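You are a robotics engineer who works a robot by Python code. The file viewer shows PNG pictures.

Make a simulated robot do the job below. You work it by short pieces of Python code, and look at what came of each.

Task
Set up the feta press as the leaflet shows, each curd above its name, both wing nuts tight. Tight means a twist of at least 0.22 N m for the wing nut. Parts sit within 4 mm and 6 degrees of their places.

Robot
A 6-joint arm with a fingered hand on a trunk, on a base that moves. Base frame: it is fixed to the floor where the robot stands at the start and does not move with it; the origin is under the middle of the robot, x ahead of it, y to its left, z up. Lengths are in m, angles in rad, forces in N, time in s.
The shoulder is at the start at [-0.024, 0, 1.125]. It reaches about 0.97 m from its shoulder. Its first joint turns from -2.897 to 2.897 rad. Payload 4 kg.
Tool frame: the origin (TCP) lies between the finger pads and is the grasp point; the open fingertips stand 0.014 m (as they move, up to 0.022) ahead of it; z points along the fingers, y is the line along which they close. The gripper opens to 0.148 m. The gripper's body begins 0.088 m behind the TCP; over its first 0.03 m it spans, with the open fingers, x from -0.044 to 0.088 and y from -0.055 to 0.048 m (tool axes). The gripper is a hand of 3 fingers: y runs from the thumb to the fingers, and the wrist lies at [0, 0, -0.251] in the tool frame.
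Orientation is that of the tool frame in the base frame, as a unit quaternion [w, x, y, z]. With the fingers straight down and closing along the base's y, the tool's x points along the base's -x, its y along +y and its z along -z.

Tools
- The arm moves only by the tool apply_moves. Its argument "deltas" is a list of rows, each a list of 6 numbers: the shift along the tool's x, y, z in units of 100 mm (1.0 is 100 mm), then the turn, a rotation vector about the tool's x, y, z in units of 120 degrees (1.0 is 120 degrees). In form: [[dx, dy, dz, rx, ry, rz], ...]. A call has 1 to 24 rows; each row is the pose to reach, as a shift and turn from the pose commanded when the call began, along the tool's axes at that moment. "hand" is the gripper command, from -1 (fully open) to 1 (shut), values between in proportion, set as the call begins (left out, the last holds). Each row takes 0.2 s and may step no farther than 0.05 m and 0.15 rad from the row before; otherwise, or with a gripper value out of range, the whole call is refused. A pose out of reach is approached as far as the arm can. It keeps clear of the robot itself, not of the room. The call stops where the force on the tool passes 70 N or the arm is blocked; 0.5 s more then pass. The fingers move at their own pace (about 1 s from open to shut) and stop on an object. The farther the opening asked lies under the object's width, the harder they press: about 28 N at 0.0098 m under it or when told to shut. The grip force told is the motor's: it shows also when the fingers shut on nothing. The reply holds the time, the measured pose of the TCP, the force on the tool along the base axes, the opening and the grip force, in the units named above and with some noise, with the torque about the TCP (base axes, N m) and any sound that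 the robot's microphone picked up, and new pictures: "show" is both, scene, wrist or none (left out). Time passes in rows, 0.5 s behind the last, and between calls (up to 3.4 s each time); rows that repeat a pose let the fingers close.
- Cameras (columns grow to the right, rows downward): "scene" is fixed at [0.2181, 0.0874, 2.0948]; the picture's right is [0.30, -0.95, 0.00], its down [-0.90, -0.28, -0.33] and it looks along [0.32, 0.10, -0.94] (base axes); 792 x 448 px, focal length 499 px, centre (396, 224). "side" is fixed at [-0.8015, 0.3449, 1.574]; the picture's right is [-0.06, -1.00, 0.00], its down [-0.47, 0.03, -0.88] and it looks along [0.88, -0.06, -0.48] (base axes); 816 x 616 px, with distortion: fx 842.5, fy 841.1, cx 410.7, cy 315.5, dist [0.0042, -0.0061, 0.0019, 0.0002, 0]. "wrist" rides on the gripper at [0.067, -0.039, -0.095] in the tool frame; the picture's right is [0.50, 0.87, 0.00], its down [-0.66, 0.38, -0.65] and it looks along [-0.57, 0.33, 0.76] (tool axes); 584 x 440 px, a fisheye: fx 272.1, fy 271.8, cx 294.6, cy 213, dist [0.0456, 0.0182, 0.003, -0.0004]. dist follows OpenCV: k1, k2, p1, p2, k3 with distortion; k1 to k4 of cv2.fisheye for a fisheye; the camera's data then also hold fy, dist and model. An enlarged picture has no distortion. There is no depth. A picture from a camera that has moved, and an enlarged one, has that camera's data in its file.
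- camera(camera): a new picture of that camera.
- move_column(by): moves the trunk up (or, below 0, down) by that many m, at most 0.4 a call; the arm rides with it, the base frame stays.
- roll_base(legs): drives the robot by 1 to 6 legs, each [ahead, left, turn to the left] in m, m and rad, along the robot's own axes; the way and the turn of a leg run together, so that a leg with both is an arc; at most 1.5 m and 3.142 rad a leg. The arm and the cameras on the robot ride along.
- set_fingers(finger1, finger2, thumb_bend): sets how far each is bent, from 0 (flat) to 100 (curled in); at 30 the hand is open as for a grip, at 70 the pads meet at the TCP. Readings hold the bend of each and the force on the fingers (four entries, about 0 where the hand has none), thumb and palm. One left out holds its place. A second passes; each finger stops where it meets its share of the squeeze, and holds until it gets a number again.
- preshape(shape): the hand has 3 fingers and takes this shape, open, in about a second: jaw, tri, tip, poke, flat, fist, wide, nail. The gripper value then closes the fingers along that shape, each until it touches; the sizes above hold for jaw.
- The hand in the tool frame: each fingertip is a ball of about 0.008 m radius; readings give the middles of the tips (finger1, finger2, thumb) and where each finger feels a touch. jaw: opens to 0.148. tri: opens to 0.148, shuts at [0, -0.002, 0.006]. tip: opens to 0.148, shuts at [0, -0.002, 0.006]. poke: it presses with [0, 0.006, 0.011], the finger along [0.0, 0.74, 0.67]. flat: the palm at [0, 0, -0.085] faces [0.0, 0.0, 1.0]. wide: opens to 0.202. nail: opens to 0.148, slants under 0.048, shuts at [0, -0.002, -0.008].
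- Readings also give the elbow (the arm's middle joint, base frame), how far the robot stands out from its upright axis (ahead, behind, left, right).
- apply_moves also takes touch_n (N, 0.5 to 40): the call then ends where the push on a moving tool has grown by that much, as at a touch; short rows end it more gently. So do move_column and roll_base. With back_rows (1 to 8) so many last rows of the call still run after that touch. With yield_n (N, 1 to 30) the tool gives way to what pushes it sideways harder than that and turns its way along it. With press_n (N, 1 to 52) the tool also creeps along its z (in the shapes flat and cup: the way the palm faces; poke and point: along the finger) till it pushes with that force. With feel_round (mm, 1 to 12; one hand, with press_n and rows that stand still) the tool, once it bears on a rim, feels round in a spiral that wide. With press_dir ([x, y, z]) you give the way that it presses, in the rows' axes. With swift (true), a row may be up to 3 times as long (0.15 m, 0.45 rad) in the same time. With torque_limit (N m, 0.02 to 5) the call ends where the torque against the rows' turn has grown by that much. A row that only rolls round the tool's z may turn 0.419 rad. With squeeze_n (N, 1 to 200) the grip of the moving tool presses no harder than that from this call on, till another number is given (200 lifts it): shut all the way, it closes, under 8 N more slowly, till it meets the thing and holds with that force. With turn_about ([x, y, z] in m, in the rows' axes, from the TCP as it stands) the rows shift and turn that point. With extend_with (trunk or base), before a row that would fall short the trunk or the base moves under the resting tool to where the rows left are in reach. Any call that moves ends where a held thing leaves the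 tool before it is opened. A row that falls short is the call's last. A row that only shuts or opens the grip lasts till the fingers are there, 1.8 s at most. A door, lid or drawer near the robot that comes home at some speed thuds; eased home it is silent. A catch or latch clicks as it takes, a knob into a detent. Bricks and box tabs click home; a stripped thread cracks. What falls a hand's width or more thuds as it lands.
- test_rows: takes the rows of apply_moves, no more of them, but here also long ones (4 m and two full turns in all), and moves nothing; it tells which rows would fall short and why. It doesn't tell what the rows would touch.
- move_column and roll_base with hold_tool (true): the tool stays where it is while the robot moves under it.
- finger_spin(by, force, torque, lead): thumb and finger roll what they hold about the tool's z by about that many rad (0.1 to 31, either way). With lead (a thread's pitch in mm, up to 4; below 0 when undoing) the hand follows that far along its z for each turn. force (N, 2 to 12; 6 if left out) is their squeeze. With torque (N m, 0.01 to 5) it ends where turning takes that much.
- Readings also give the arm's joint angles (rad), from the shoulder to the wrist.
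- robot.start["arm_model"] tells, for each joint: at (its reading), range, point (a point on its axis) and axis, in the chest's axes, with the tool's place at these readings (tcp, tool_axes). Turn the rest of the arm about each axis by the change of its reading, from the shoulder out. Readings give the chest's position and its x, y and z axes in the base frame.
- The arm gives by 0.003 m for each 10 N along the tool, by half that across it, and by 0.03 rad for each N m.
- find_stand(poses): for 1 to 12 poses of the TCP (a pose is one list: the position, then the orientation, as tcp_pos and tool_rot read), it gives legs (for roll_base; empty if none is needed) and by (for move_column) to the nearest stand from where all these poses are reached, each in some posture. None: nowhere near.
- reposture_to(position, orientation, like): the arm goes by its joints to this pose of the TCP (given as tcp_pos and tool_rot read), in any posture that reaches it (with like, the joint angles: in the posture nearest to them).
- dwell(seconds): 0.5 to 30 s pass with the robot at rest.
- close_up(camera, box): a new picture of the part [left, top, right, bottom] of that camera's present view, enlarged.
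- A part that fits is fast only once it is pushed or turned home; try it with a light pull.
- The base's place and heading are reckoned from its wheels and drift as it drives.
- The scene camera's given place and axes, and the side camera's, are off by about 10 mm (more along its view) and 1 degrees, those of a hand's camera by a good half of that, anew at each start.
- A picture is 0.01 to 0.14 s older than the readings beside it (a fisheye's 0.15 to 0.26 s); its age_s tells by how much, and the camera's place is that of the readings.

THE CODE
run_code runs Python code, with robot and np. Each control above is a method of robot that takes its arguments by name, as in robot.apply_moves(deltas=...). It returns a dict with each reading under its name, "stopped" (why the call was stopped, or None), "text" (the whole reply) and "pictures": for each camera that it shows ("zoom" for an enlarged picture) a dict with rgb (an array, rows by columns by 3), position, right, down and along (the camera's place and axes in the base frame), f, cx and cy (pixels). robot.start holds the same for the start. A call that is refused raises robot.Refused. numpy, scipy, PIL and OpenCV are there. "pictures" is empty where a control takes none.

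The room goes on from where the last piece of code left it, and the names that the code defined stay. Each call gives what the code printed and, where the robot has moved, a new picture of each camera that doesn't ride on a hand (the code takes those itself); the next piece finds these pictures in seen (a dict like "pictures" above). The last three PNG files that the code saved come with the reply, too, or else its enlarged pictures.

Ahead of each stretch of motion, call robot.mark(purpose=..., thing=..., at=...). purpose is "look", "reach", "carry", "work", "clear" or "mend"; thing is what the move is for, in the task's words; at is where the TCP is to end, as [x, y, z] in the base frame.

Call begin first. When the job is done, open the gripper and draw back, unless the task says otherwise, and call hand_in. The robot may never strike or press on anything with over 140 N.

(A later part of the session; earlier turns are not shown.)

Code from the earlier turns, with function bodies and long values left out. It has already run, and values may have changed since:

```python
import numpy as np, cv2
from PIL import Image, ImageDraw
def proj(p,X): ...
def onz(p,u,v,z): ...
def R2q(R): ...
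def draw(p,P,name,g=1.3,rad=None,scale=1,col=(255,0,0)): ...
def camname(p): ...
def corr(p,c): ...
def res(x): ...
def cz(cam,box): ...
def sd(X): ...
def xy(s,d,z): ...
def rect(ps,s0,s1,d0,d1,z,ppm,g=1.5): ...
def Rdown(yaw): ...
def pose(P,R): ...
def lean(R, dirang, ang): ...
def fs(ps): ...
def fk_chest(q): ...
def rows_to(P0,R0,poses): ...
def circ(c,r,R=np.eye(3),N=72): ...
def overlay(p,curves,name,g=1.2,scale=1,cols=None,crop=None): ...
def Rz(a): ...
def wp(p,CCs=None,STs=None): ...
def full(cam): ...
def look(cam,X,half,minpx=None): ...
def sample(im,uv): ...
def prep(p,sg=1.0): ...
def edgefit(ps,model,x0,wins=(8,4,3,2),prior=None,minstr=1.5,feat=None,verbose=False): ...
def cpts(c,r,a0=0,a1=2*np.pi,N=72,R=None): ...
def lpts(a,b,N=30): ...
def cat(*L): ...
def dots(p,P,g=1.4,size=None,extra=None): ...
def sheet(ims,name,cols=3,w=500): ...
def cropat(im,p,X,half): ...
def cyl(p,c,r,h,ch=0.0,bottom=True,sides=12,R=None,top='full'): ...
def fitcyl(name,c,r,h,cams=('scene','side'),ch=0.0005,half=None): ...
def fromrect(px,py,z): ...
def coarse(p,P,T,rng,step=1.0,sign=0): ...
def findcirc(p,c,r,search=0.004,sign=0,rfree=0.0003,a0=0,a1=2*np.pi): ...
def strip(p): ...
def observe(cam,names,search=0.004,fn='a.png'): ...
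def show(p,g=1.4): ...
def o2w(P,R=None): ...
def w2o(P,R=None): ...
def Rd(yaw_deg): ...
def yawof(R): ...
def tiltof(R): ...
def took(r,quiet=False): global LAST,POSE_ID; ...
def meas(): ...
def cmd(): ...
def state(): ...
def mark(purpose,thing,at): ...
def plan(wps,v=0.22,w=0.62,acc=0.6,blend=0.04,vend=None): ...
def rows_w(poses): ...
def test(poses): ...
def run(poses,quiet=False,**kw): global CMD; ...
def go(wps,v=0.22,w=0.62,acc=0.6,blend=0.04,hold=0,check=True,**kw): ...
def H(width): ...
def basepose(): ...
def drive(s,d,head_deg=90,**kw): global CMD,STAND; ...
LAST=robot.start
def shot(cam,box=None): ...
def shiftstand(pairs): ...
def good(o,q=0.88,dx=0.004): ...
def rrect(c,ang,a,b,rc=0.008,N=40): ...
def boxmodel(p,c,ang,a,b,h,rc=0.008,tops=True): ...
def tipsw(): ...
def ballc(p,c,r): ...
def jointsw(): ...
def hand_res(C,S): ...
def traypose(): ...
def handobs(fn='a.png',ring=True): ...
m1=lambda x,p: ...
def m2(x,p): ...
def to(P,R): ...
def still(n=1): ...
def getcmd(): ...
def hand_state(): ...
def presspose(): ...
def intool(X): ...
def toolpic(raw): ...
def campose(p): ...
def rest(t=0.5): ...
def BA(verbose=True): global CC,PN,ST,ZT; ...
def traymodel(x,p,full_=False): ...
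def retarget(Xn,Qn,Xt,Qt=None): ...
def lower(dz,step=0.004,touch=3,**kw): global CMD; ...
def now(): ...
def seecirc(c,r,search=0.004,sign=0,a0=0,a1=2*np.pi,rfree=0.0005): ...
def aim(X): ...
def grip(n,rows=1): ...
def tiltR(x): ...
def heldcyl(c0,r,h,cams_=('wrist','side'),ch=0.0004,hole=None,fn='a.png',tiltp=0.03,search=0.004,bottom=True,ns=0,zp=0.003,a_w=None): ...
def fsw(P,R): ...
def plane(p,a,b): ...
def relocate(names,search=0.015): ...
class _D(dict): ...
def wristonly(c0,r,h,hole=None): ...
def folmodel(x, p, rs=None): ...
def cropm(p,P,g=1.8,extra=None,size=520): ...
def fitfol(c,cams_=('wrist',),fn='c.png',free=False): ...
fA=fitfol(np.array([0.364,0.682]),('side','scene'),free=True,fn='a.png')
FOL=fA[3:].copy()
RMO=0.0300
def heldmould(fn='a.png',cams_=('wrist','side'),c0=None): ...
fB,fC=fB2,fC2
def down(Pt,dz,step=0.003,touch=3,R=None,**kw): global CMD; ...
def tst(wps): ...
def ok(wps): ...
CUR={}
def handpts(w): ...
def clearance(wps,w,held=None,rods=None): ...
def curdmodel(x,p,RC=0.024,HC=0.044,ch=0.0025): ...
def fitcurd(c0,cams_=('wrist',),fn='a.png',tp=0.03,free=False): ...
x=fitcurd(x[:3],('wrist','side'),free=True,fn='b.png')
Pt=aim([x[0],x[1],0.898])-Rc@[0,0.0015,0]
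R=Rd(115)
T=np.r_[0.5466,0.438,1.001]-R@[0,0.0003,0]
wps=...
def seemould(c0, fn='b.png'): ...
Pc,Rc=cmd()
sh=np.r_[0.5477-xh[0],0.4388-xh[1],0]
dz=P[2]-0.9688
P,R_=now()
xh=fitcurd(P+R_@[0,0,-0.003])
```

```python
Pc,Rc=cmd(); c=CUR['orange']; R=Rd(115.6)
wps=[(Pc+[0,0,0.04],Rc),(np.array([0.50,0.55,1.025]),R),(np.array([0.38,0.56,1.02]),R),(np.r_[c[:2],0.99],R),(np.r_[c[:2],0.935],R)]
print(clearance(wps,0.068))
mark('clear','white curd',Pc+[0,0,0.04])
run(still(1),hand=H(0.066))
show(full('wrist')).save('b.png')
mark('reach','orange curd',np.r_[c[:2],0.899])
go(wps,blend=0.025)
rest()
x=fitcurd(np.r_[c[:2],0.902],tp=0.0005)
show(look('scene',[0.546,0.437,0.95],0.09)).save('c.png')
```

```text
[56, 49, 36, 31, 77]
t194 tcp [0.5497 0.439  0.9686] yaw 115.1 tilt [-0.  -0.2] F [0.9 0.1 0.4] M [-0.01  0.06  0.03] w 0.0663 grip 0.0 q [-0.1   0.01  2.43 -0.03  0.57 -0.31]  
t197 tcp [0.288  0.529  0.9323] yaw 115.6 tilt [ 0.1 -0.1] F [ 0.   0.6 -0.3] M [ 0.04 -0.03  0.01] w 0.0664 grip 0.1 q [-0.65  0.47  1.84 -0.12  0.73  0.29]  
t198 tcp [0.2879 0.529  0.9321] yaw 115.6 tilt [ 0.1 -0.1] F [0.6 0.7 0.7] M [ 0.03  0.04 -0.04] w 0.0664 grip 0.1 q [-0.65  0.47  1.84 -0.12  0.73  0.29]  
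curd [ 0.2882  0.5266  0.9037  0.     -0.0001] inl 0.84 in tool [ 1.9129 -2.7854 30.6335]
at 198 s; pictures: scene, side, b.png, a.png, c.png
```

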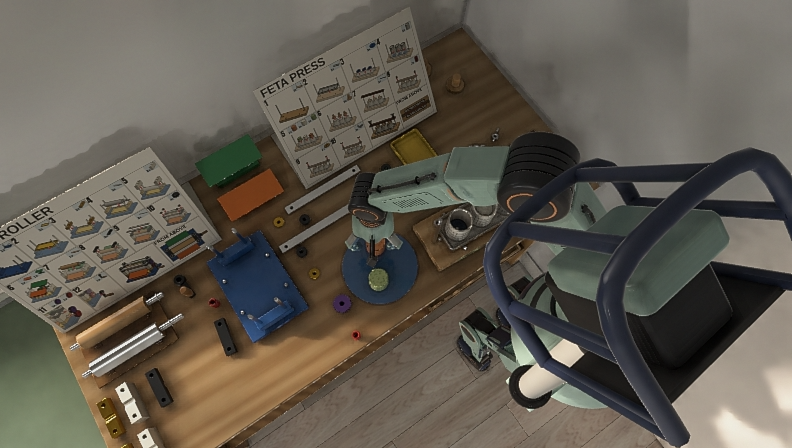

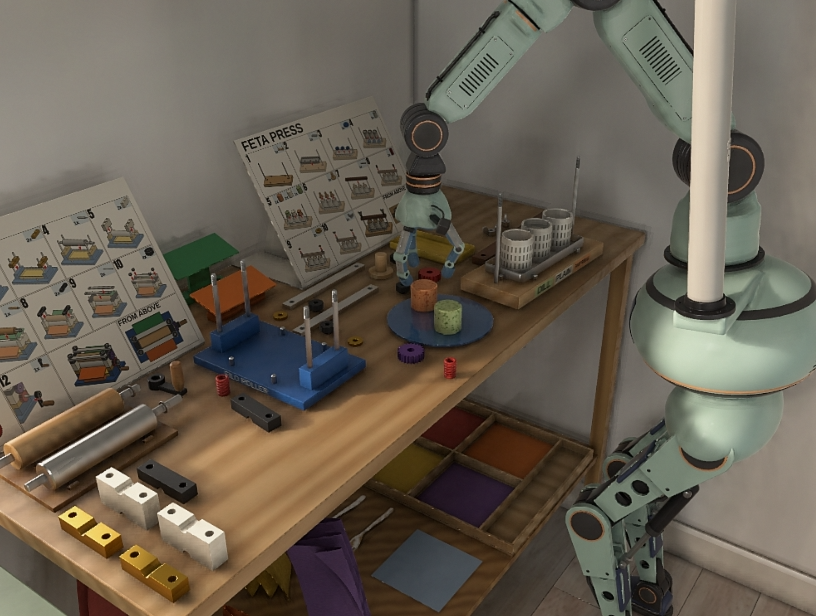

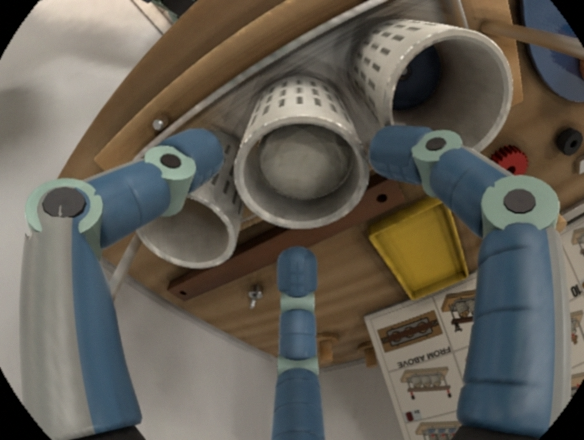

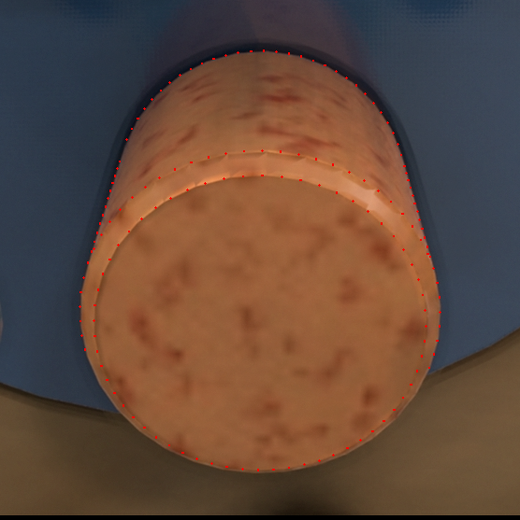

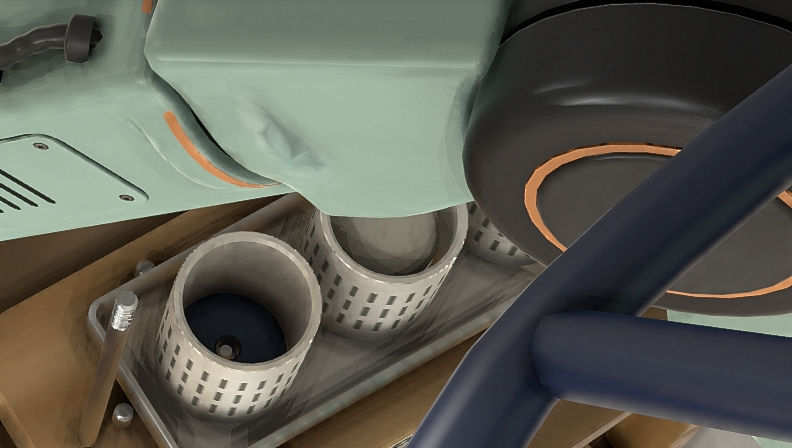

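```python
Pc,Rc=cmd(); P,R_=now()
Pt=Pc+(x[:3]-[0,0,0.0035]-P)
mark('reach','orange curd',Pt)
go([(Pt,Rc)],v=0.12)
grip(6)
assert 0.04<LAST['width']<0.048
Pc,Rc=cmd(); R=Rd(115.6)
T=np.r_[0.6183,0.4328,1.001]
wps=[(Pc+[0,0,0.075],Rc),(np.array([0.38,0.56,1.02]),R),(np.array([0.53,0.55,1.025]),R),(np.array([0.595,0.44,1.025]),R),(np.r_[T[:2],1.02],R),(T,R)]
print(clearance(wps,0.047,(0.0235,-0.003,0.042)))
mark('carry','orange curd',np.r_[T[:2],0.969])
go(wps,blend=0.03,v=0.2)
rest()
P,R_=now(); xh=fitcurd(P+R_@[0,0,-0.003]); xm=seemould(T)
show(full('wrist')).save('c.png')
```

```text
t198 tcp [0.2877 0.5256 0.8995] yaw 115.6 tilt [ 0.1 -0.1] F [ 1.  -0.4  0.1] M [0.02 0.01 0.02] w 0.0664 grip 0.0 q [-0.64  0.53  1.86 -0.13  0.65  0.3 ]  
t200 tcp [0.2865 0.5278 0.9002] yaw 115.6 tilt [ 0.1 -0.1] F [ 0.5 -0.6 -0.3] M [-0.01  0.01  0.01] w 0.0428 grip 5.8 q [-0.64  0.53  1.86 -0.13  0.65  0.3 ]  
tips [[0.0247, 0.014, 0.0059], [-0.0255, 0.0136, 0.0056], [0.0002, -0.03, 0.0056]] forces [4.6, 3.8, 0.1, 0.0, 4.2, 0.0] touch [[0.0202, 0.011, 0.006], [-0.0198, 0.0107, 0.0058], [-0.0003, -0.0239, 0.0062]]
[79, 35, 39, 58, 38, 34]
t203 tcp [0.618  0.4327 1.0025] yaw 115.7 tilt [-0.1 -0.1] F [ 0.5 -0.3 -0.2] M [-0.04 -0.   -0.01] w 0.0428 grip 6.2 q [ 0.14 -0.09  2.42  0.03  0.68 -0.61]  
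t203 tcp [0.6179 0.4321 1.0026] yaw 115.6 tilt [ 0.1 -0.1] F [-0.1  0.7 -0.6] M [ 0.01 -0.02  0.02] w 0.0432 grip 5.9 q [ 0.14 -0.09  2.42  0.03  0.68 -0.6 ]  
curd [ 0.6189  0.4319  1.0044  0.0082 -0.0023] inl 0.83 in tool [ 0.1712 -1.0333 -2.4446]
mould [ 0.6188  0.4316 -0.0002] inl 0.59
at 203 s; pictures: scene, side, a.png, b.png, c.png
```

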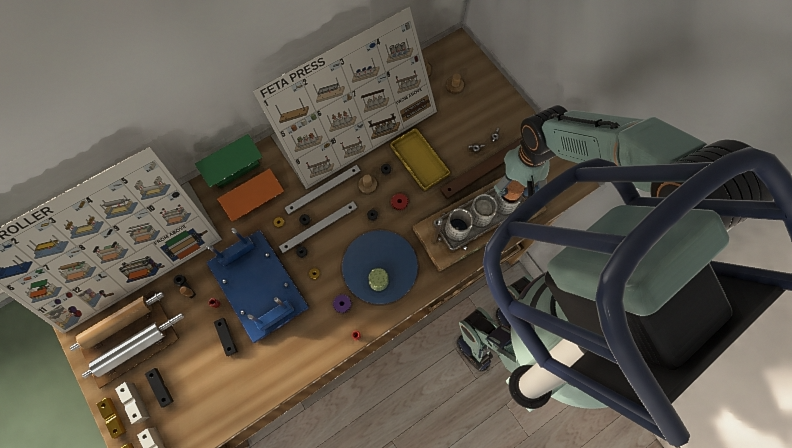

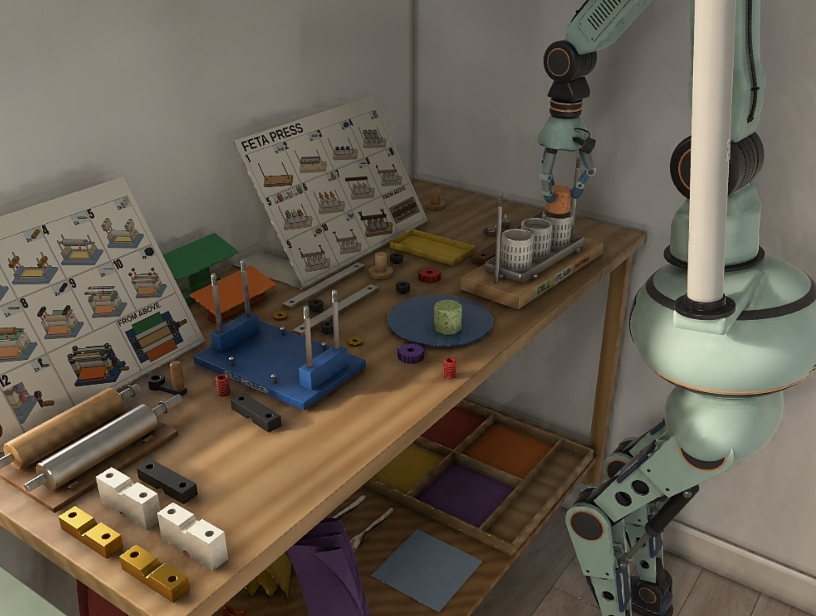

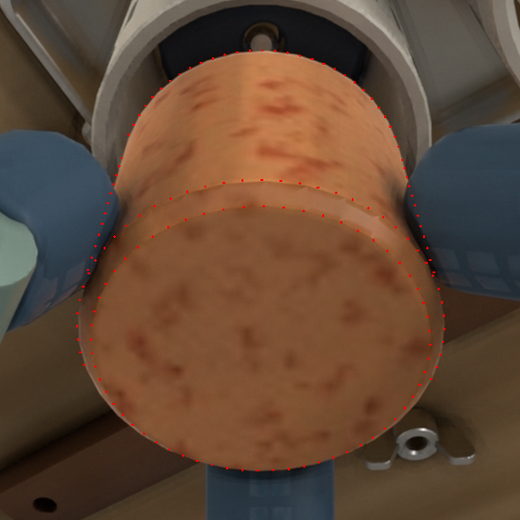

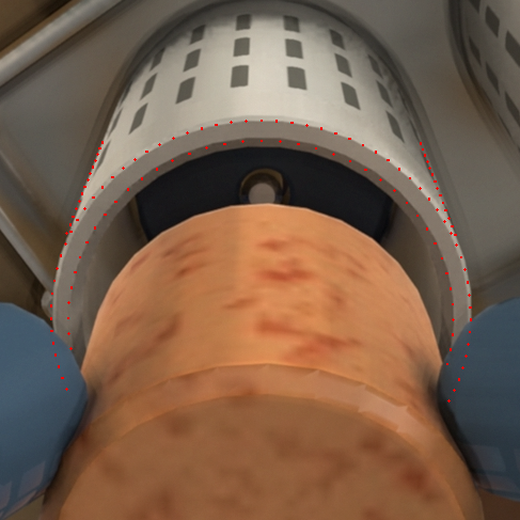

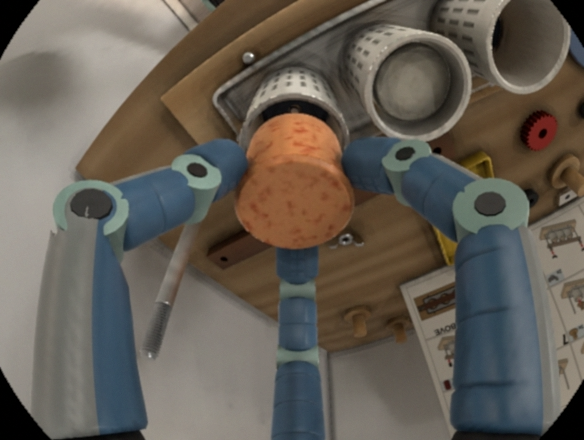

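```python
Pc,Rc=cmd(); P,_=now()
bot=xh[:3]-0.045*tiltR(xh[3:5])[:,2]
sh=np.r_[xm[0]-bot[0],xm[1]-bot[1],0]; print(sh)
r=down(Pc+sh,P[2]-0.9688,step=0.004,touch=2.5)
assert meas()[0][2]<0.972
Pc,Rc=cmd(); c=CUR['green']; R=Rd(175.6)
wps=[(Pc+[0,0,0.045],Rc),(np.array([0.56,0.47,1.025]),Rd(120)),(np.array([0.49,0.555,1.025]),Rd(132)),(np.array([0.35,0.555,1.02]),Rd(155)),(np.r_[c[:2],0.99],R),(np.r_[c[:2],0.935],R)]
cl=clearance(wps,0.068); print(cl); assert min(cl)>6
mark('clear','orange curd',Pc+[0,0,0.04])
run(still(1),hand=H(0.066))
show(full('wrist')).save('b.png')
mark('reach','green curd',np.r_[c[:2],0.899])
go(wps,blend=0.025)
rest()
x=fitcurd(np.r_[c[:2],0.902],tp=0.0005)
```

```text
[-0.0003 -0.0007  0.    ]
t206 tcp [0.6178 0.432  0.9693] yaw 115.6 tilt [-0.1 -0.1] F [-0.8 -0.3  0.3] M [ 0.    0.06 -0.01] w 0.0436 grip 6.4 q [ 0.14 -0.    2.45  0.04  0.56 -0.61] STOP: stopped in row 9: the force on the tool changed by as much as was asked; the commanded pose now lies on the row's line, as far along as the tool got 
[13, 43, 60, 53, 41, 80]
t207 tcp [0.6179 0.4321 0.9692] yaw 115.6 tilt [ 0.1 -0.1] F [ 0.1  0.2 -0.6] M [0.01 0.02 0.04] w 0.0652 grip 0.0 q [ 0.13 -0.    2.45  0.03  0.56 -0.6 ]  
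t210 tcp [0.2446 0.4494 0.936 ] yaw 176.0 tilt [0.1 0.1] F [-0.6 -0.4 -0.3] M [-0.02 -0.01 -0.02] w 0.0652 grip 0.0 q [-0.83  0.42  1.96 -0.16  0.68 -0.54]  
t211 tcp [0.2447 0.4497 0.9361] yaw 175.8 tilt [0.2 0.2] F [-0.3  0.2  0.9] M [0.   0.   0.02] w 0.0652 grip 0.0 q [-0.83  0.42  1.96 -0.16  0.68 -0.55]  
curd [ 0.2445  0.4479  0.9022  0.0001 -0.0002] inl 0.85 in tool [ 3.0965  1.3887 32.7871]
at 211 s; pictures: scene, side, b.png, a.png
```

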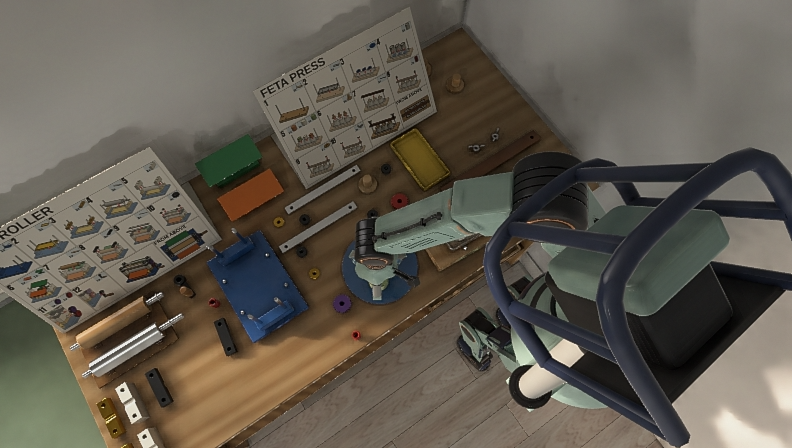

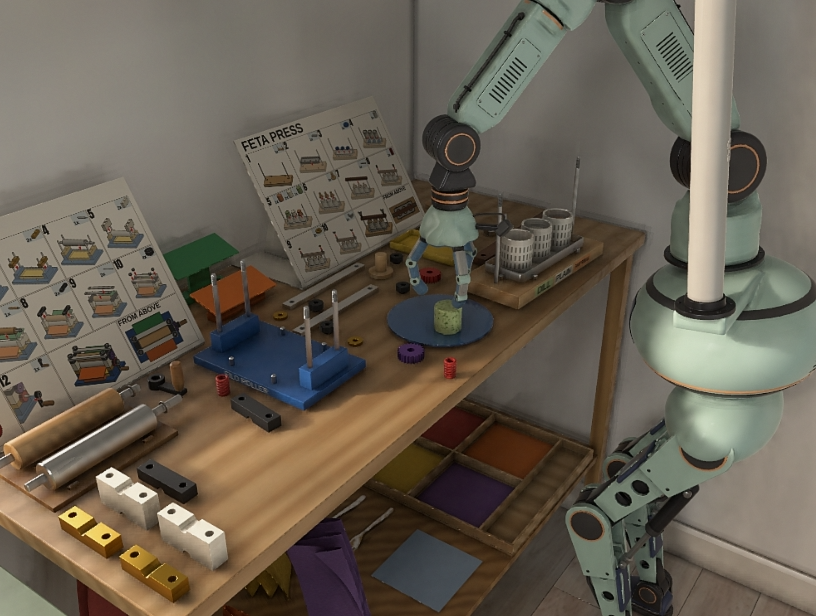

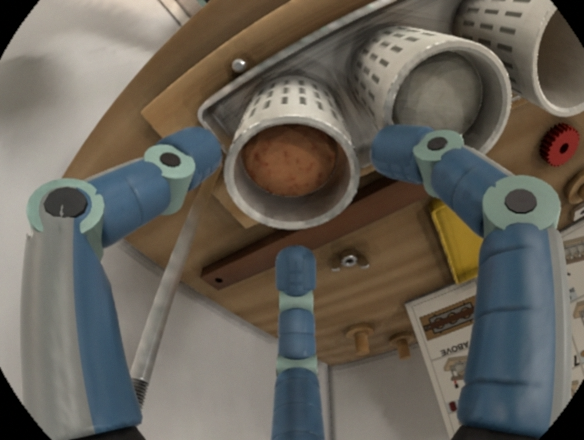

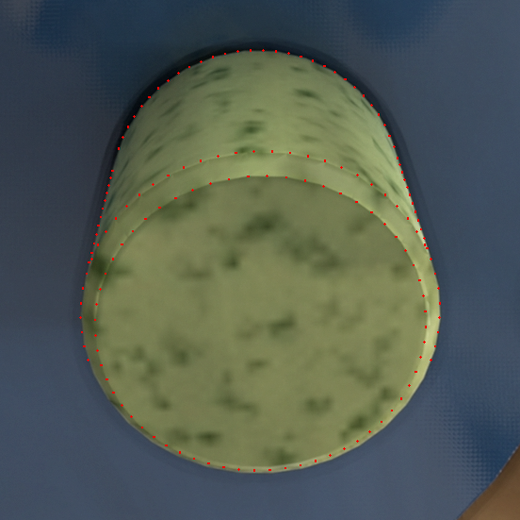

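```python
Pc,Rc=cmd(); P,R_=now()
Pt=Pc+(x[:3]-[0,0,0.0035]-P)
mark('reach','green curd',Pt)
go([(Pt,Rc)],v=0.12)
grip(6)
assert 0.04<LAST['width']<0.048
Pc,Rc=cmd(); R=Rd(175.6)
T=np.r_[0.4764,0.4442,1.001]
wps=[(Pc+[0,0,0.07],Rc),(np.array([0.33,0.452,1.122]),R),(np.r_[T[:2],1.122],R),(T,R)]
cl=clearance(wps,0.047,(0.0235,-0.003,0.042)); print(cl); assert min(cl)>10
mark('carry','green curd',np.r_[T[:2],0.969])
go(wps,blend=0.03,v=0.2)
rest()
P,R_=now(); xh=fitcurd(P+R_@[0,0,-0.003]); xm=seemould(T)
show(full('wrist')).save('c.png')
```

```text
t212 tcp [0.2421 0.4479 0.8985] yaw 175.8 tilt [0.2 0.2] F [ 0.1  0.2 -0.3] M [-0.03 -0.03 -0.01] w 0.0652 grip 0.0 q [-0.83  0.5   1.97 -0.18  0.59 -0.52]  
t213 tcp [0.2422 0.4478 0.8986] yaw 175.8 tilt [0.2 0.2] F [0.  1.2 0.4] M [-0.02  0.01  0.  ] w 0.0412 grip 6.4 q [-0.83  0.5   1.97 -0.18  0.59 -0.52]  
tips [[0.0259, 0.015, 0.0059], [-0.0263, 0.0148, 0.0054], [0.0007, -0.0285, 0.0057]] forces [5.4, 4.3, 0.0, 0.0, 5.1, 0.0] touch [[0.0206, 0.0117, 0.0061], [-0.0209, 0.0121, 0.0059], [0.0012, -0.0216, 0.0064]]
[86, 51, 22, 35]
t216 tcp [0.4784 0.445  1.0025] yaw 175.8 tilt [0.2 0. ] F [-0.3  0.  -0.4] M [ 0.01 -0.   -0.01] w 0.0413 grip 5.5 q [-0.34 -0.02  2.34 -0.07  0.7  -1.1 ]  
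t217 tcp [0.4784 0.4451 1.0029] yaw 175.8 tilt [0.2 0.2] F [-0.2  0.6 -0.1] M [0.   0.   0.02] w 0.042 grip 5.7 q [-0.34 -0.02  2.34 -0.07  0.7  -1.1 ]  
curd [ 0.4766  0.4444  1.007  -0.      0.0126] inl 0.83 in tool [ 0.4901  1.8575 -4.136 ]
mould [0.476  0.4437 0.0009] inl 0.56
at 217 s; pictures: scene, side, a.png, b.png, c.png
```

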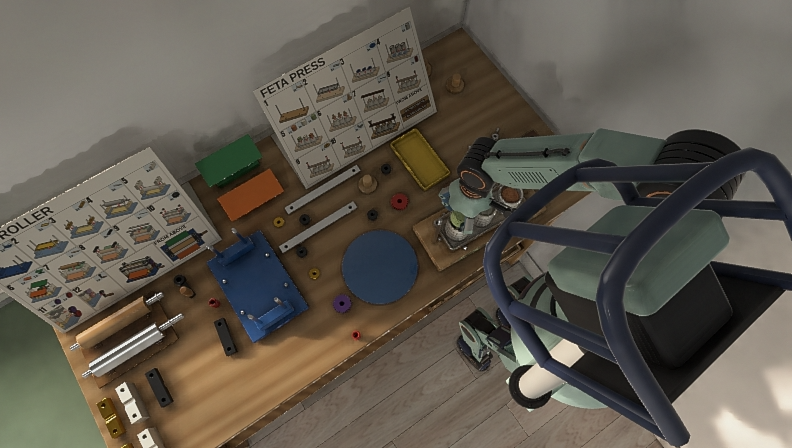

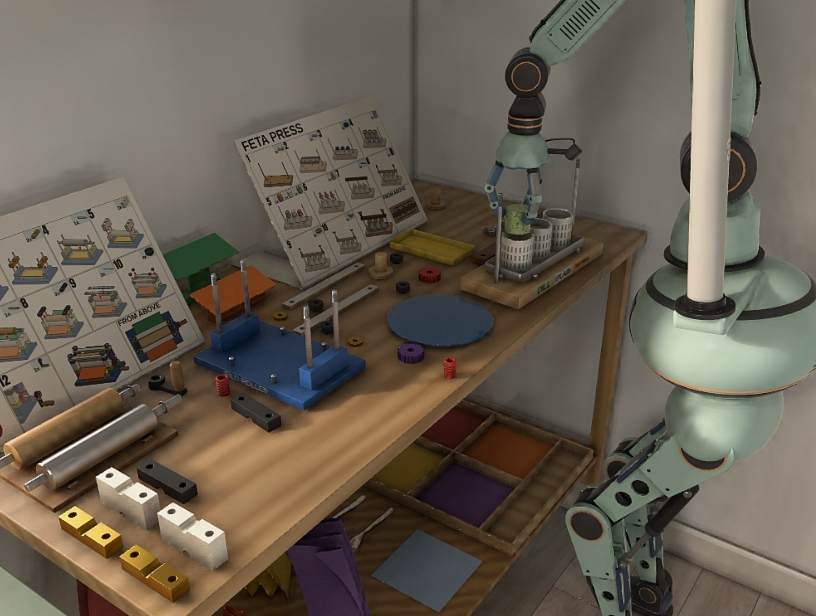

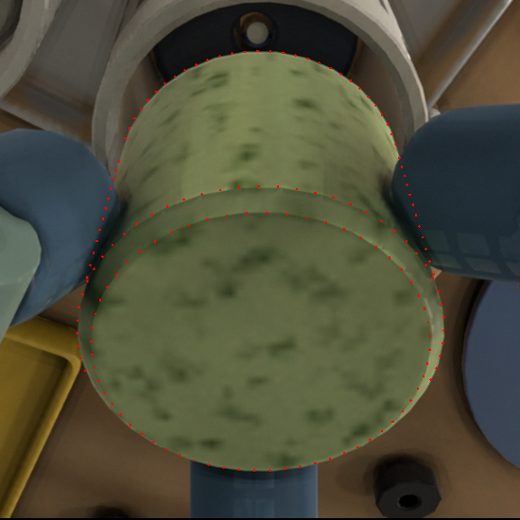

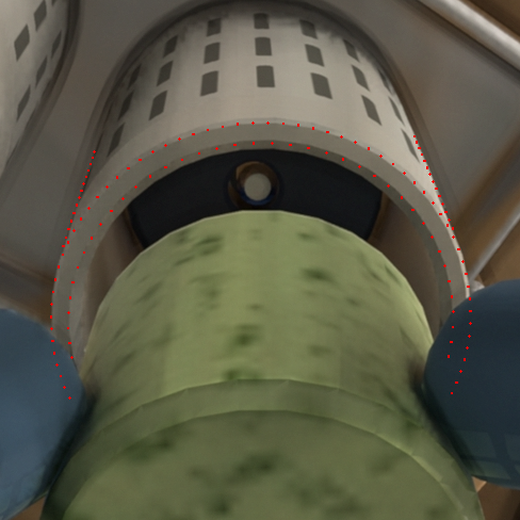

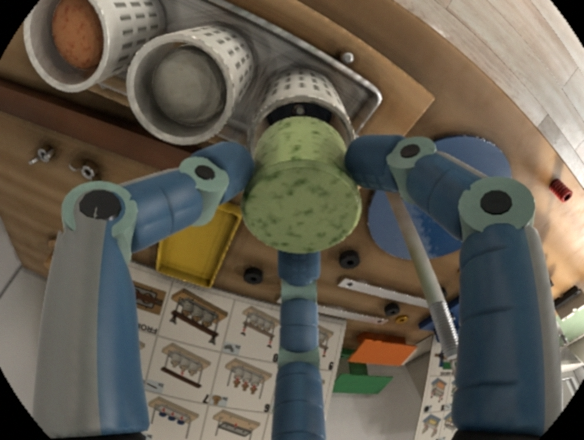

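```python
Pc,Rc=cmd(); P,_=now()
bot=xh[:3]-0.045*tiltR(xh[3:5])[:,2]
sh=np.r_[xm[0]-bot[0],xm[1]-bot[1],0]; print(sh)
r=down(Pc+sh,P[2]-0.9692,step=0.004,touch=2.5)
assert meas()[0][2]<0.972
Pc,Rc=cmd(); c=fA; R=Rd(175.6)
wps=[(Pc+[0.004,0,0.05],Rc),(np.array([0.50,0.47,1.03]),R),(np.array([0.47,0.57,1.02]),R),(np.r_[c[:2],0.98],R),(np.r_[c[:2],0.925],R)]
cl=clearance(wps,0.06); print(cl); assert min(cl)>6
mark('clear','green curd',Pc+[0,0,0.04])
run(still(1),hand=H(0.060))
show(full('wrist')).save('b.png')
mark('reach','follower',np.r_[c[:2],0.889])
go(wps,blend=0.025,hand=H(0.046)) if False else go(wps,blend=0.025)
rest()
x=fitfol(fA,fn='a.png'); show(full('wrist')).save('c.png')
```

```text
[-0.     -0.0007  0.    ]
t219 tcp [0.4764 0.444  0.9698] yaw 175.8 tilt [ 0.1 -0.1] F [-0.6 -0.9  0.3] M [-0.06  0.01  0.  ] w 0.0421 grip 5.9 q [-0.34  0.06  2.38 -0.08  0.58 -1.09] STOP: stopped in row 9: the force on the tool changed by as much as was asked; the commanded pose now lies on the row's line, as far along as the tool got 
[15, 46, 29, 56, 123]
t221 tcp [0.4764 0.444  0.9698] yaw 175.8 tilt [0.2 0.2] F [-0.9  0.7 -0.4] M [0.   0.   0.03] w 0.0613 grip 0.1 q [-0.34  0.06  2.38 -0.08  0.58 -1.09]  
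t223 tcp [0.3649 0.6819 0.9233] yaw 175.8 tilt [0.2 0.2] F [-0.1 -0.3  0.3] M [-0.02 -0.01  0.03] w 0.0604 grip 0.0 q [-0.38  0.67  1.44 -0.06  0.9  -1.08]  
t224 tcp [0.3649 0.6817 0.9234] yaw 175.8 tilt [0.2 0.2] F [ 0.5  0.  -0.6] M [ 0.01 -0.02  0.01] w 0.0604 grip 0.1 q [-0.38  0.67  1.44 -0.06  0.9  -1.08]  
follower [0.3633 0.6803 0.8502 0.0435 0.011  0.0248 0.008 ] inl 0.65
at 224 s; pictures: scene, side, b.png, a.png, c.png
```

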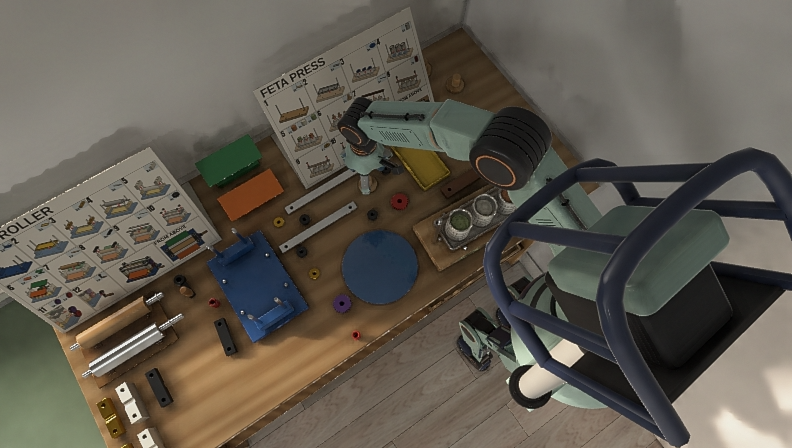

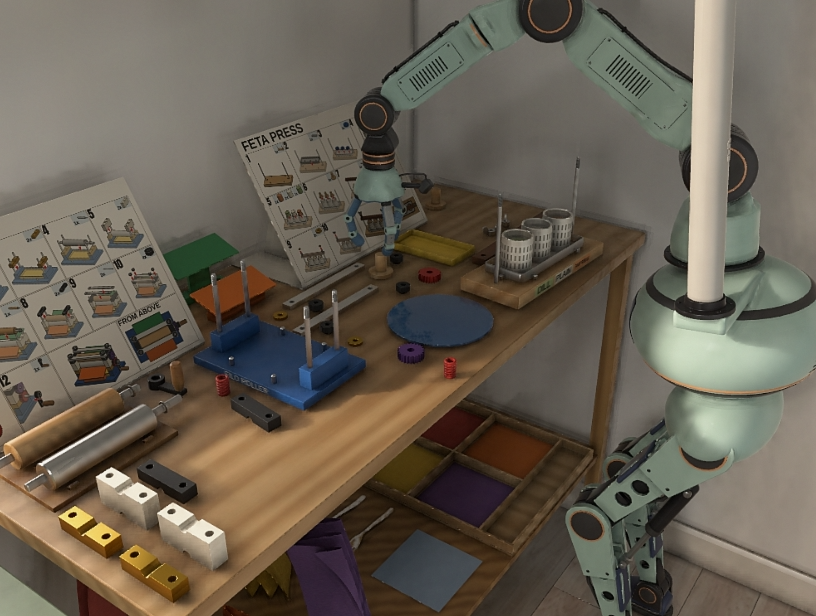

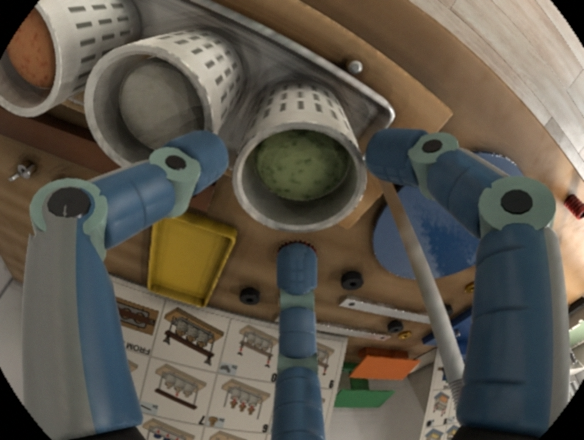

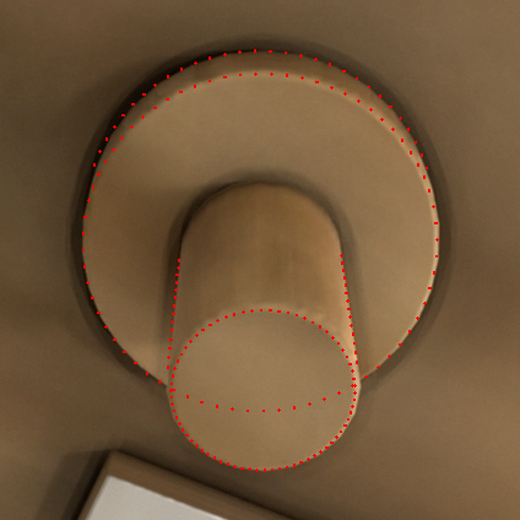

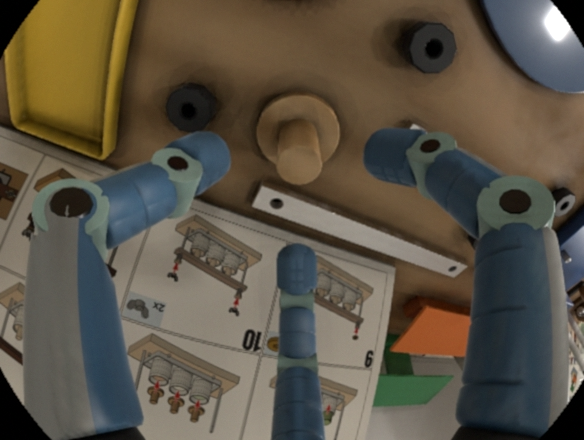

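```python
def folheld(x,p):
    Q=tiltR(x[3:5]); z=Q[:,2]; c=x[:3]; h,rs,rf,t=FOL   # c = stem top
    v=Q.T@(p['position']-c); a=np.arctan2(v[1],v[0]); bs=np.arccos(min(.95,rs/np.hypot(v[0],v[1]))); bf=np.arccos(min(.95,rf/np.hypot(v[0],v[1])))
    L=[cpts(c,rs-0.0005,N=40,R=Q),cpts(c-z*(h-t),rf-0.0003,a-2.3,a+2.3,60,Q),cpts(c-z*(h-0.0005),rf,a-bf,a+bf,36,Q),cpts(c-z*(h-t),rs,a-bs,a+bs,16,Q)]
    for sg in (-1,1):
        o_=rs*(np.cos(a+sg*bs)*Q[:,0]+np.sin(a+sg*bs)*Q[:,1]); L.append(lpts(c+o_-z*0.003,c+o_-z*0.032,12))
    return cat(*L)
def fitheldfol(c0=None,cams_=('wrist',),fn='a.png',t0=(0,0),tp=0.05):
    P,R=now(); c0=P+R@[0,0,-0.004] if c0 is None else c0
    ps=[wp(look(cm,np.array(c0)-[0,0,0.024],0.04,minpx=30 if cm=='wrist' else None)) for cm in cams_]
    x0=np.r_[c0,t0]; p=ps[0]; ppm=p['f']/np.linalg.norm(np.array(c0)-p['position']); sh,_=coarse(p,*folheld(x0,p),0.003*ppm,max(1,0.003*ppm/15))
    x0[:3]=onz(p,*(proj(p,c0)+sh),c0[2])
    x,inf=edgefit(ps,folheld,x0,wins=(12,8,5,4,3,2),prior=[.005,.005,.003,tp,tp],minstr=0.8)
    sheet([cropm(p,folheld(x,p)[0],g=1.5) for p in ps],fn,3,520)
    bot=x[:3]-FOL[0]*tiltR(x[3:5])[:,2]
    print('follower top',x[:3],'tilt',np.degrees(x[3:]),'bottom',bot,'inl %.2f'%inf['inl'],'in tool',R.T@(x[:3]-P)*1e3); return x,bot
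Pc,Rc=cmd(); P,R_=now()
Pt=Pc+(np.r_[x[:2],x[2]+FOL[0]-0.004]-P)
mark('reach','follower',Pt)
go([(Pt,Rc)],v=0.12,hand=H(0.042))
grip(8)
assert 0.015<LAST['width']<0.026
Pc,Rc=cmd(); R=Rd(175.6)
T=np.r_[0.4764,0.444,0.9525+0.006+0.0395]
wps=[(Pc+[0,0,0.07],Rc),(np.array([0.47,0.57,1.02]),R),(np.array([0.492,0.46,1.02]),R),(np.r_[T[:2],1.015],R),(T,R)]
cl=clearance(wps,0.022,(0.025,0.03,0.04)); print(cl); assert min(cl)>10
mark('carry','follower',np.r_[T[:2],0.977])
go(wps,blend=0.03,v=0.2)
rest()
xh,bot=fitheldfol(cams_=('wrist','side')); xm=seemould(T)
show(full('wrist')).save('c.png')
```

```text
t224 tcp [0.3648 0.6805 0.8894] yaw 175.8 tilt [0.2 0.2] F [-0.2 -0.6  0.4] M [-0.01  0.01  0.  ] w 0.0468 grip 2.7 q [-0.38  0.72  1.46 -0.07  0.84 -1.07]  
t226 tcp [0.3648 0.6806 0.8896] yaw 175.8 tilt [0.2 0.2] F [0.1 0.3 0.6] M [-0.02 -0.02 -0.01] w 0.0192 grip 7.8 q [-0.38  0.72  1.46 -0.07  0.84 -1.07]  
tips [[0.0147, 0.0078, 0.0048], [-0.0137, 0.0077, 0.0058], [-0.0005, -0.0156, 0.005]] forces [7.3, 6.9, 0.1, 0.1, 6.9, 0.0] touch [[0.0103, 0.0064, 0.0051], [-0.009, 0.0061, 0.0048], [0.0002, -0.0109, 0.005]]
[122, 63, 27, 39, 32]
t229 tcp [0.4778 0.4462 0.9967] yaw 175.8 tilt [0.2 0.2] F [-0.1  0.  -0.7] M [-0.02  0.01  0.03] w 0.0183 grip 7.9 q [-0.34 -0.01  2.35 -0.07  0.68 -1.1 ]  
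t230 tcp [0.4778 0.4463 0.9969] yaw 175.8 tilt [0.2 0.2] F [-0.3 -0.5  0. ] M [-0.02  0.02  0.  ] w 0.0183 grip 7.8 q [-0.34 -0.01  2.34 -0.07  0.68 -1.1 ]  
follower top [0.4772 0.4447 1.0016] tilt [1.6359 1.5115] bottom [0.4761 0.4459 0.9581] inl 0.54 in tool [ 0.7116  0.3578 -4.7738]
mould [ 0.4761  0.4439 -0.0005] inl 0.56
at 229 s; pictures: scene, side, a.png, b.png, c.png
```

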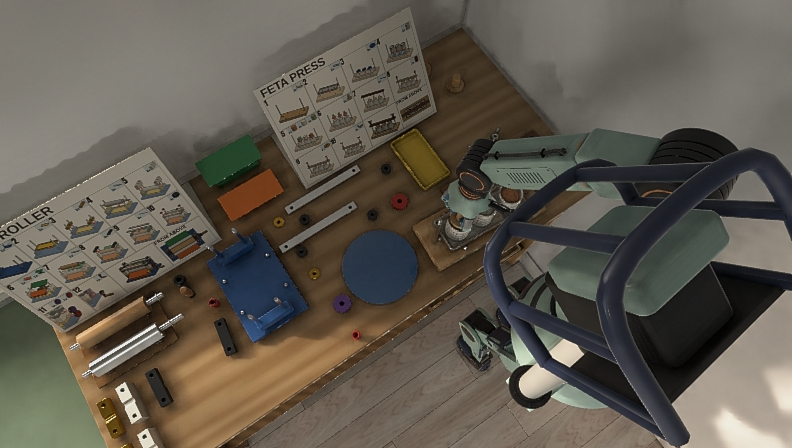

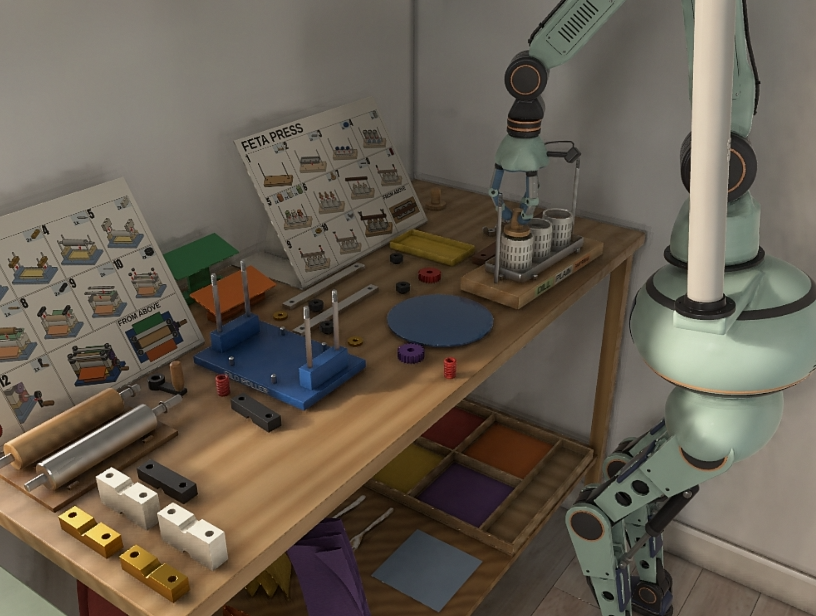

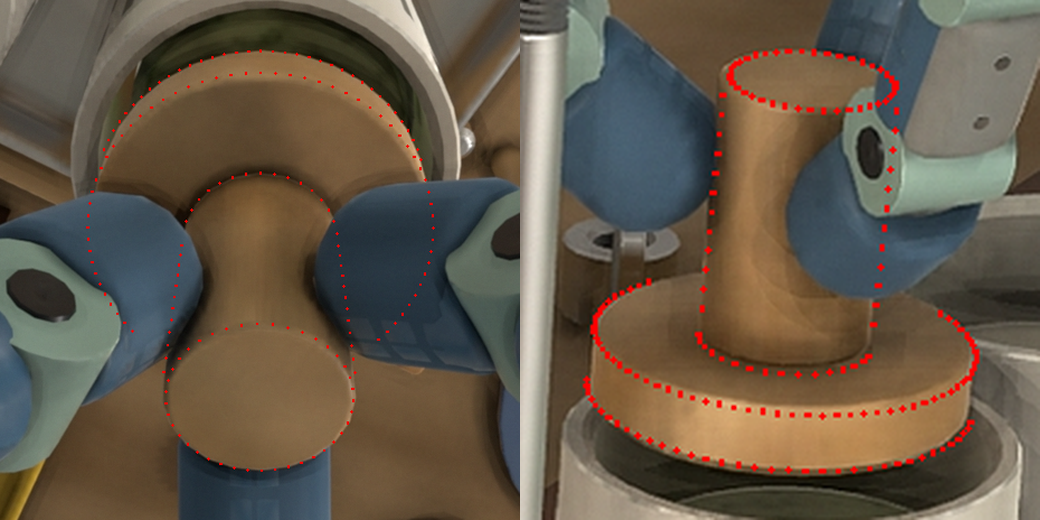

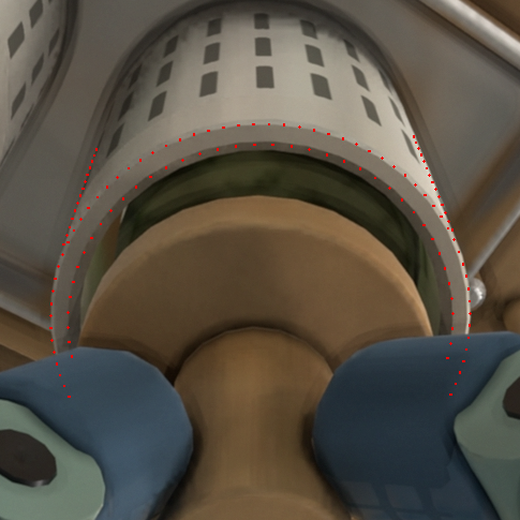

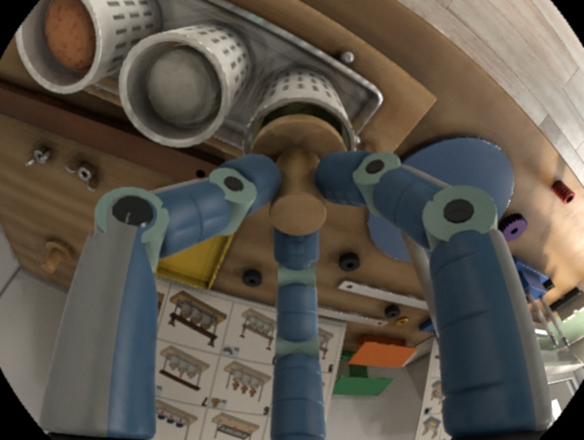

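```python
Pc,Rc=cmd(); P,_=now()
sh=np.r_[xm[0]-bot[0],xm[1]-bot[1]+0.0002,0]; print(sh)
r=down(Pc+sh,0.025,step=0.003,touch=2.5)
rest(); xh,bot=fitheldfol(cams_=('wrist',)); hand_state()
show(look('side',[0.476,0.444,0.965],0.04)).save('b.png')
```

```text
[ 0.     -0.0018  0.    ]
t232 tcp [0.476  0.4426 0.9783] yaw 175.8 tilt [0.2 0.2] F [0.1 0.2 1.5] M [-0.   -0.01 -0.02] w 0.0184 grip 8.3 q [-0.34  0.03  2.37 -0.08  0.62 -1.09] STOP: stopped in row 9: the force on the tool changed by as much as was asked; the commanded pose now lies on the row's line, as far along as the tool got 
t232 tcp [0.476  0.4426 0.9783] yaw 175.8 tilt [0.2 0.2] F [0.9 1.4 1.2] M [-0.02 -0.01  0.01] w 0.0184 grip 7.5 q [-0.34  0.03  2.37 -0.08  0.62 -1.09]  
follower top [0.4772 0.443  0.9836] tilt [2.7512 0.6508] bottom [0.4767 0.4451 0.9401] inl 0.49 in tool [-0.0128  1.4628 -3.7225]
tips [[0.0149, 0.0091, 0.0061], [-0.0137, 0.0077, 0.0058], [-0.0002, -0.0159, 0.0051]] forces [7.9, 7.2, 0.1, 0.0, 7.6, 0.1] touch [[0.0097, 0.0058, 0.006], [-0.009, 0.0055, 0.0045], [0.0006, -0.0108, 0.0042]]
at 232 s; pictures: scene, side, a.png, b.png
```

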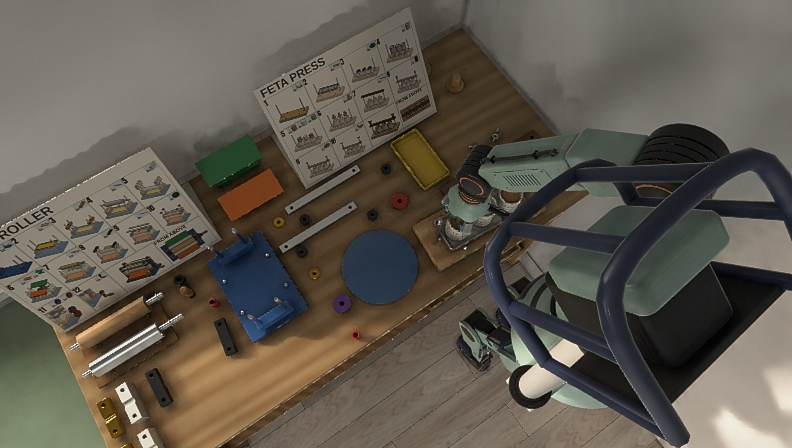

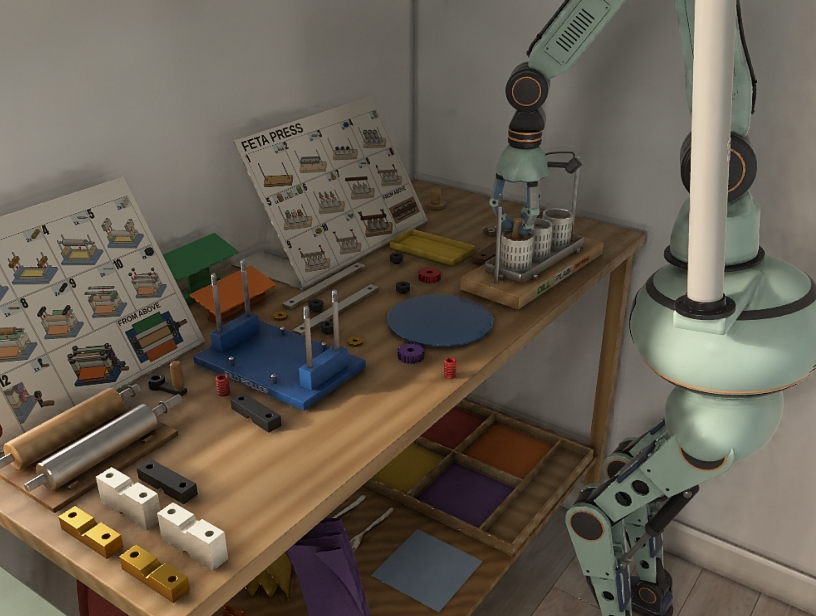

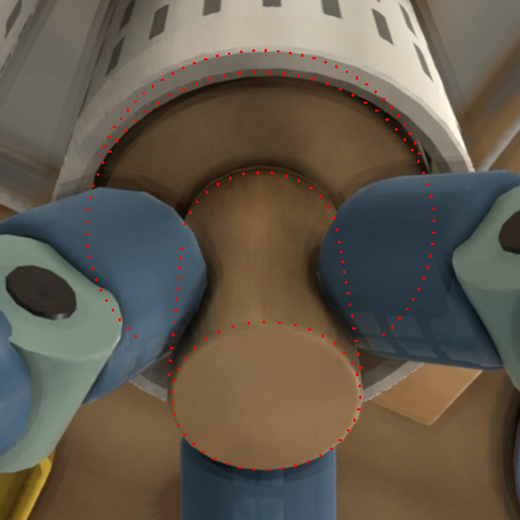

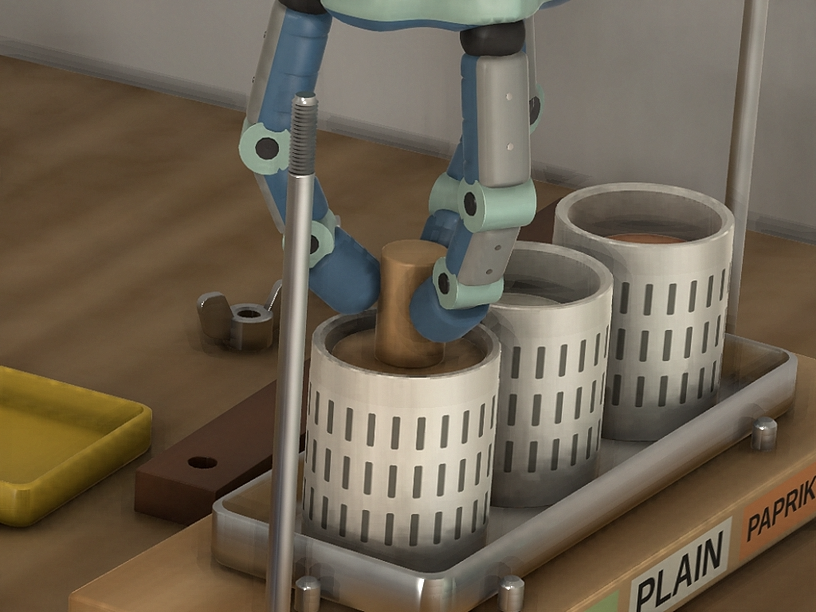

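```python
Pc,Rc=cmd(); c=fB; R=Rd(135)
wps=[(Pc+[0.002,0,0.045],Rc),(np.array([0.53,0.49,1.035]),Rd(168)),(np.array([0.71,0.73,1.0]),Rd(140)),(np.r_[c[:2],0.965],R),(np.r_[c[:2],0.925],R)]
cl=clearance(wps,0.044); print(cl); assert min(cl)>6
mark('clear','follower',Pc+[0,0,0.04])
run(still(1),hand=H(0.044))
mark('reach','follower',np.r_[c[:2],0.889])
go(wps,blend=0.03)
rest()
x=fitfol(fB,fn='a.png'); show(full('wrist'),2).resize((1168,880),Image.LANCZOS).save('c.png')
show(look('wrist',[0.64,0.88,0.93],0.13),2).save('b.png')
```

```text
[19, 44, 68, 193, 257]
t233 tcp [0.476  0.4426 0.978 ] yaw 175.8 tilt [0.2 0.2] F [ 0.3 -0.9  0. ] M [ 0.01 -0.01  0.03] w 0.0437 grip 0.1 q [-0.34  0.03  2.37 -0.08  0.61 -1.09]  
t237 tcp [0.7402 0.7959 0.9237] yaw 135.2 tilt [-0.1 -0.1] F [ 0.1  1.3 -0.5] M [ 0.02 -0.02 -0.01] w 0.044 grip 0.1 q [ 0.24  0.95  0.88  0.04  1.19 -1.04]  
t237 tcp [0.7401 0.7959 0.924 ] yaw 135.2 tilt [0. 0.] F [ 0.8  0.  -0.9] M [-0.02 -0.01 -0.01] w 0.044 grip 0.0 q [ 0.24  0.95  0.88  0.04  1.18 -1.04]  
follower [0.7384 0.7981 0.8494 0.0435 0.011  0.0248 0.008 ] inl 0.66
at 237 s; pictures: scene, side, a.png, c.png, b.png
```

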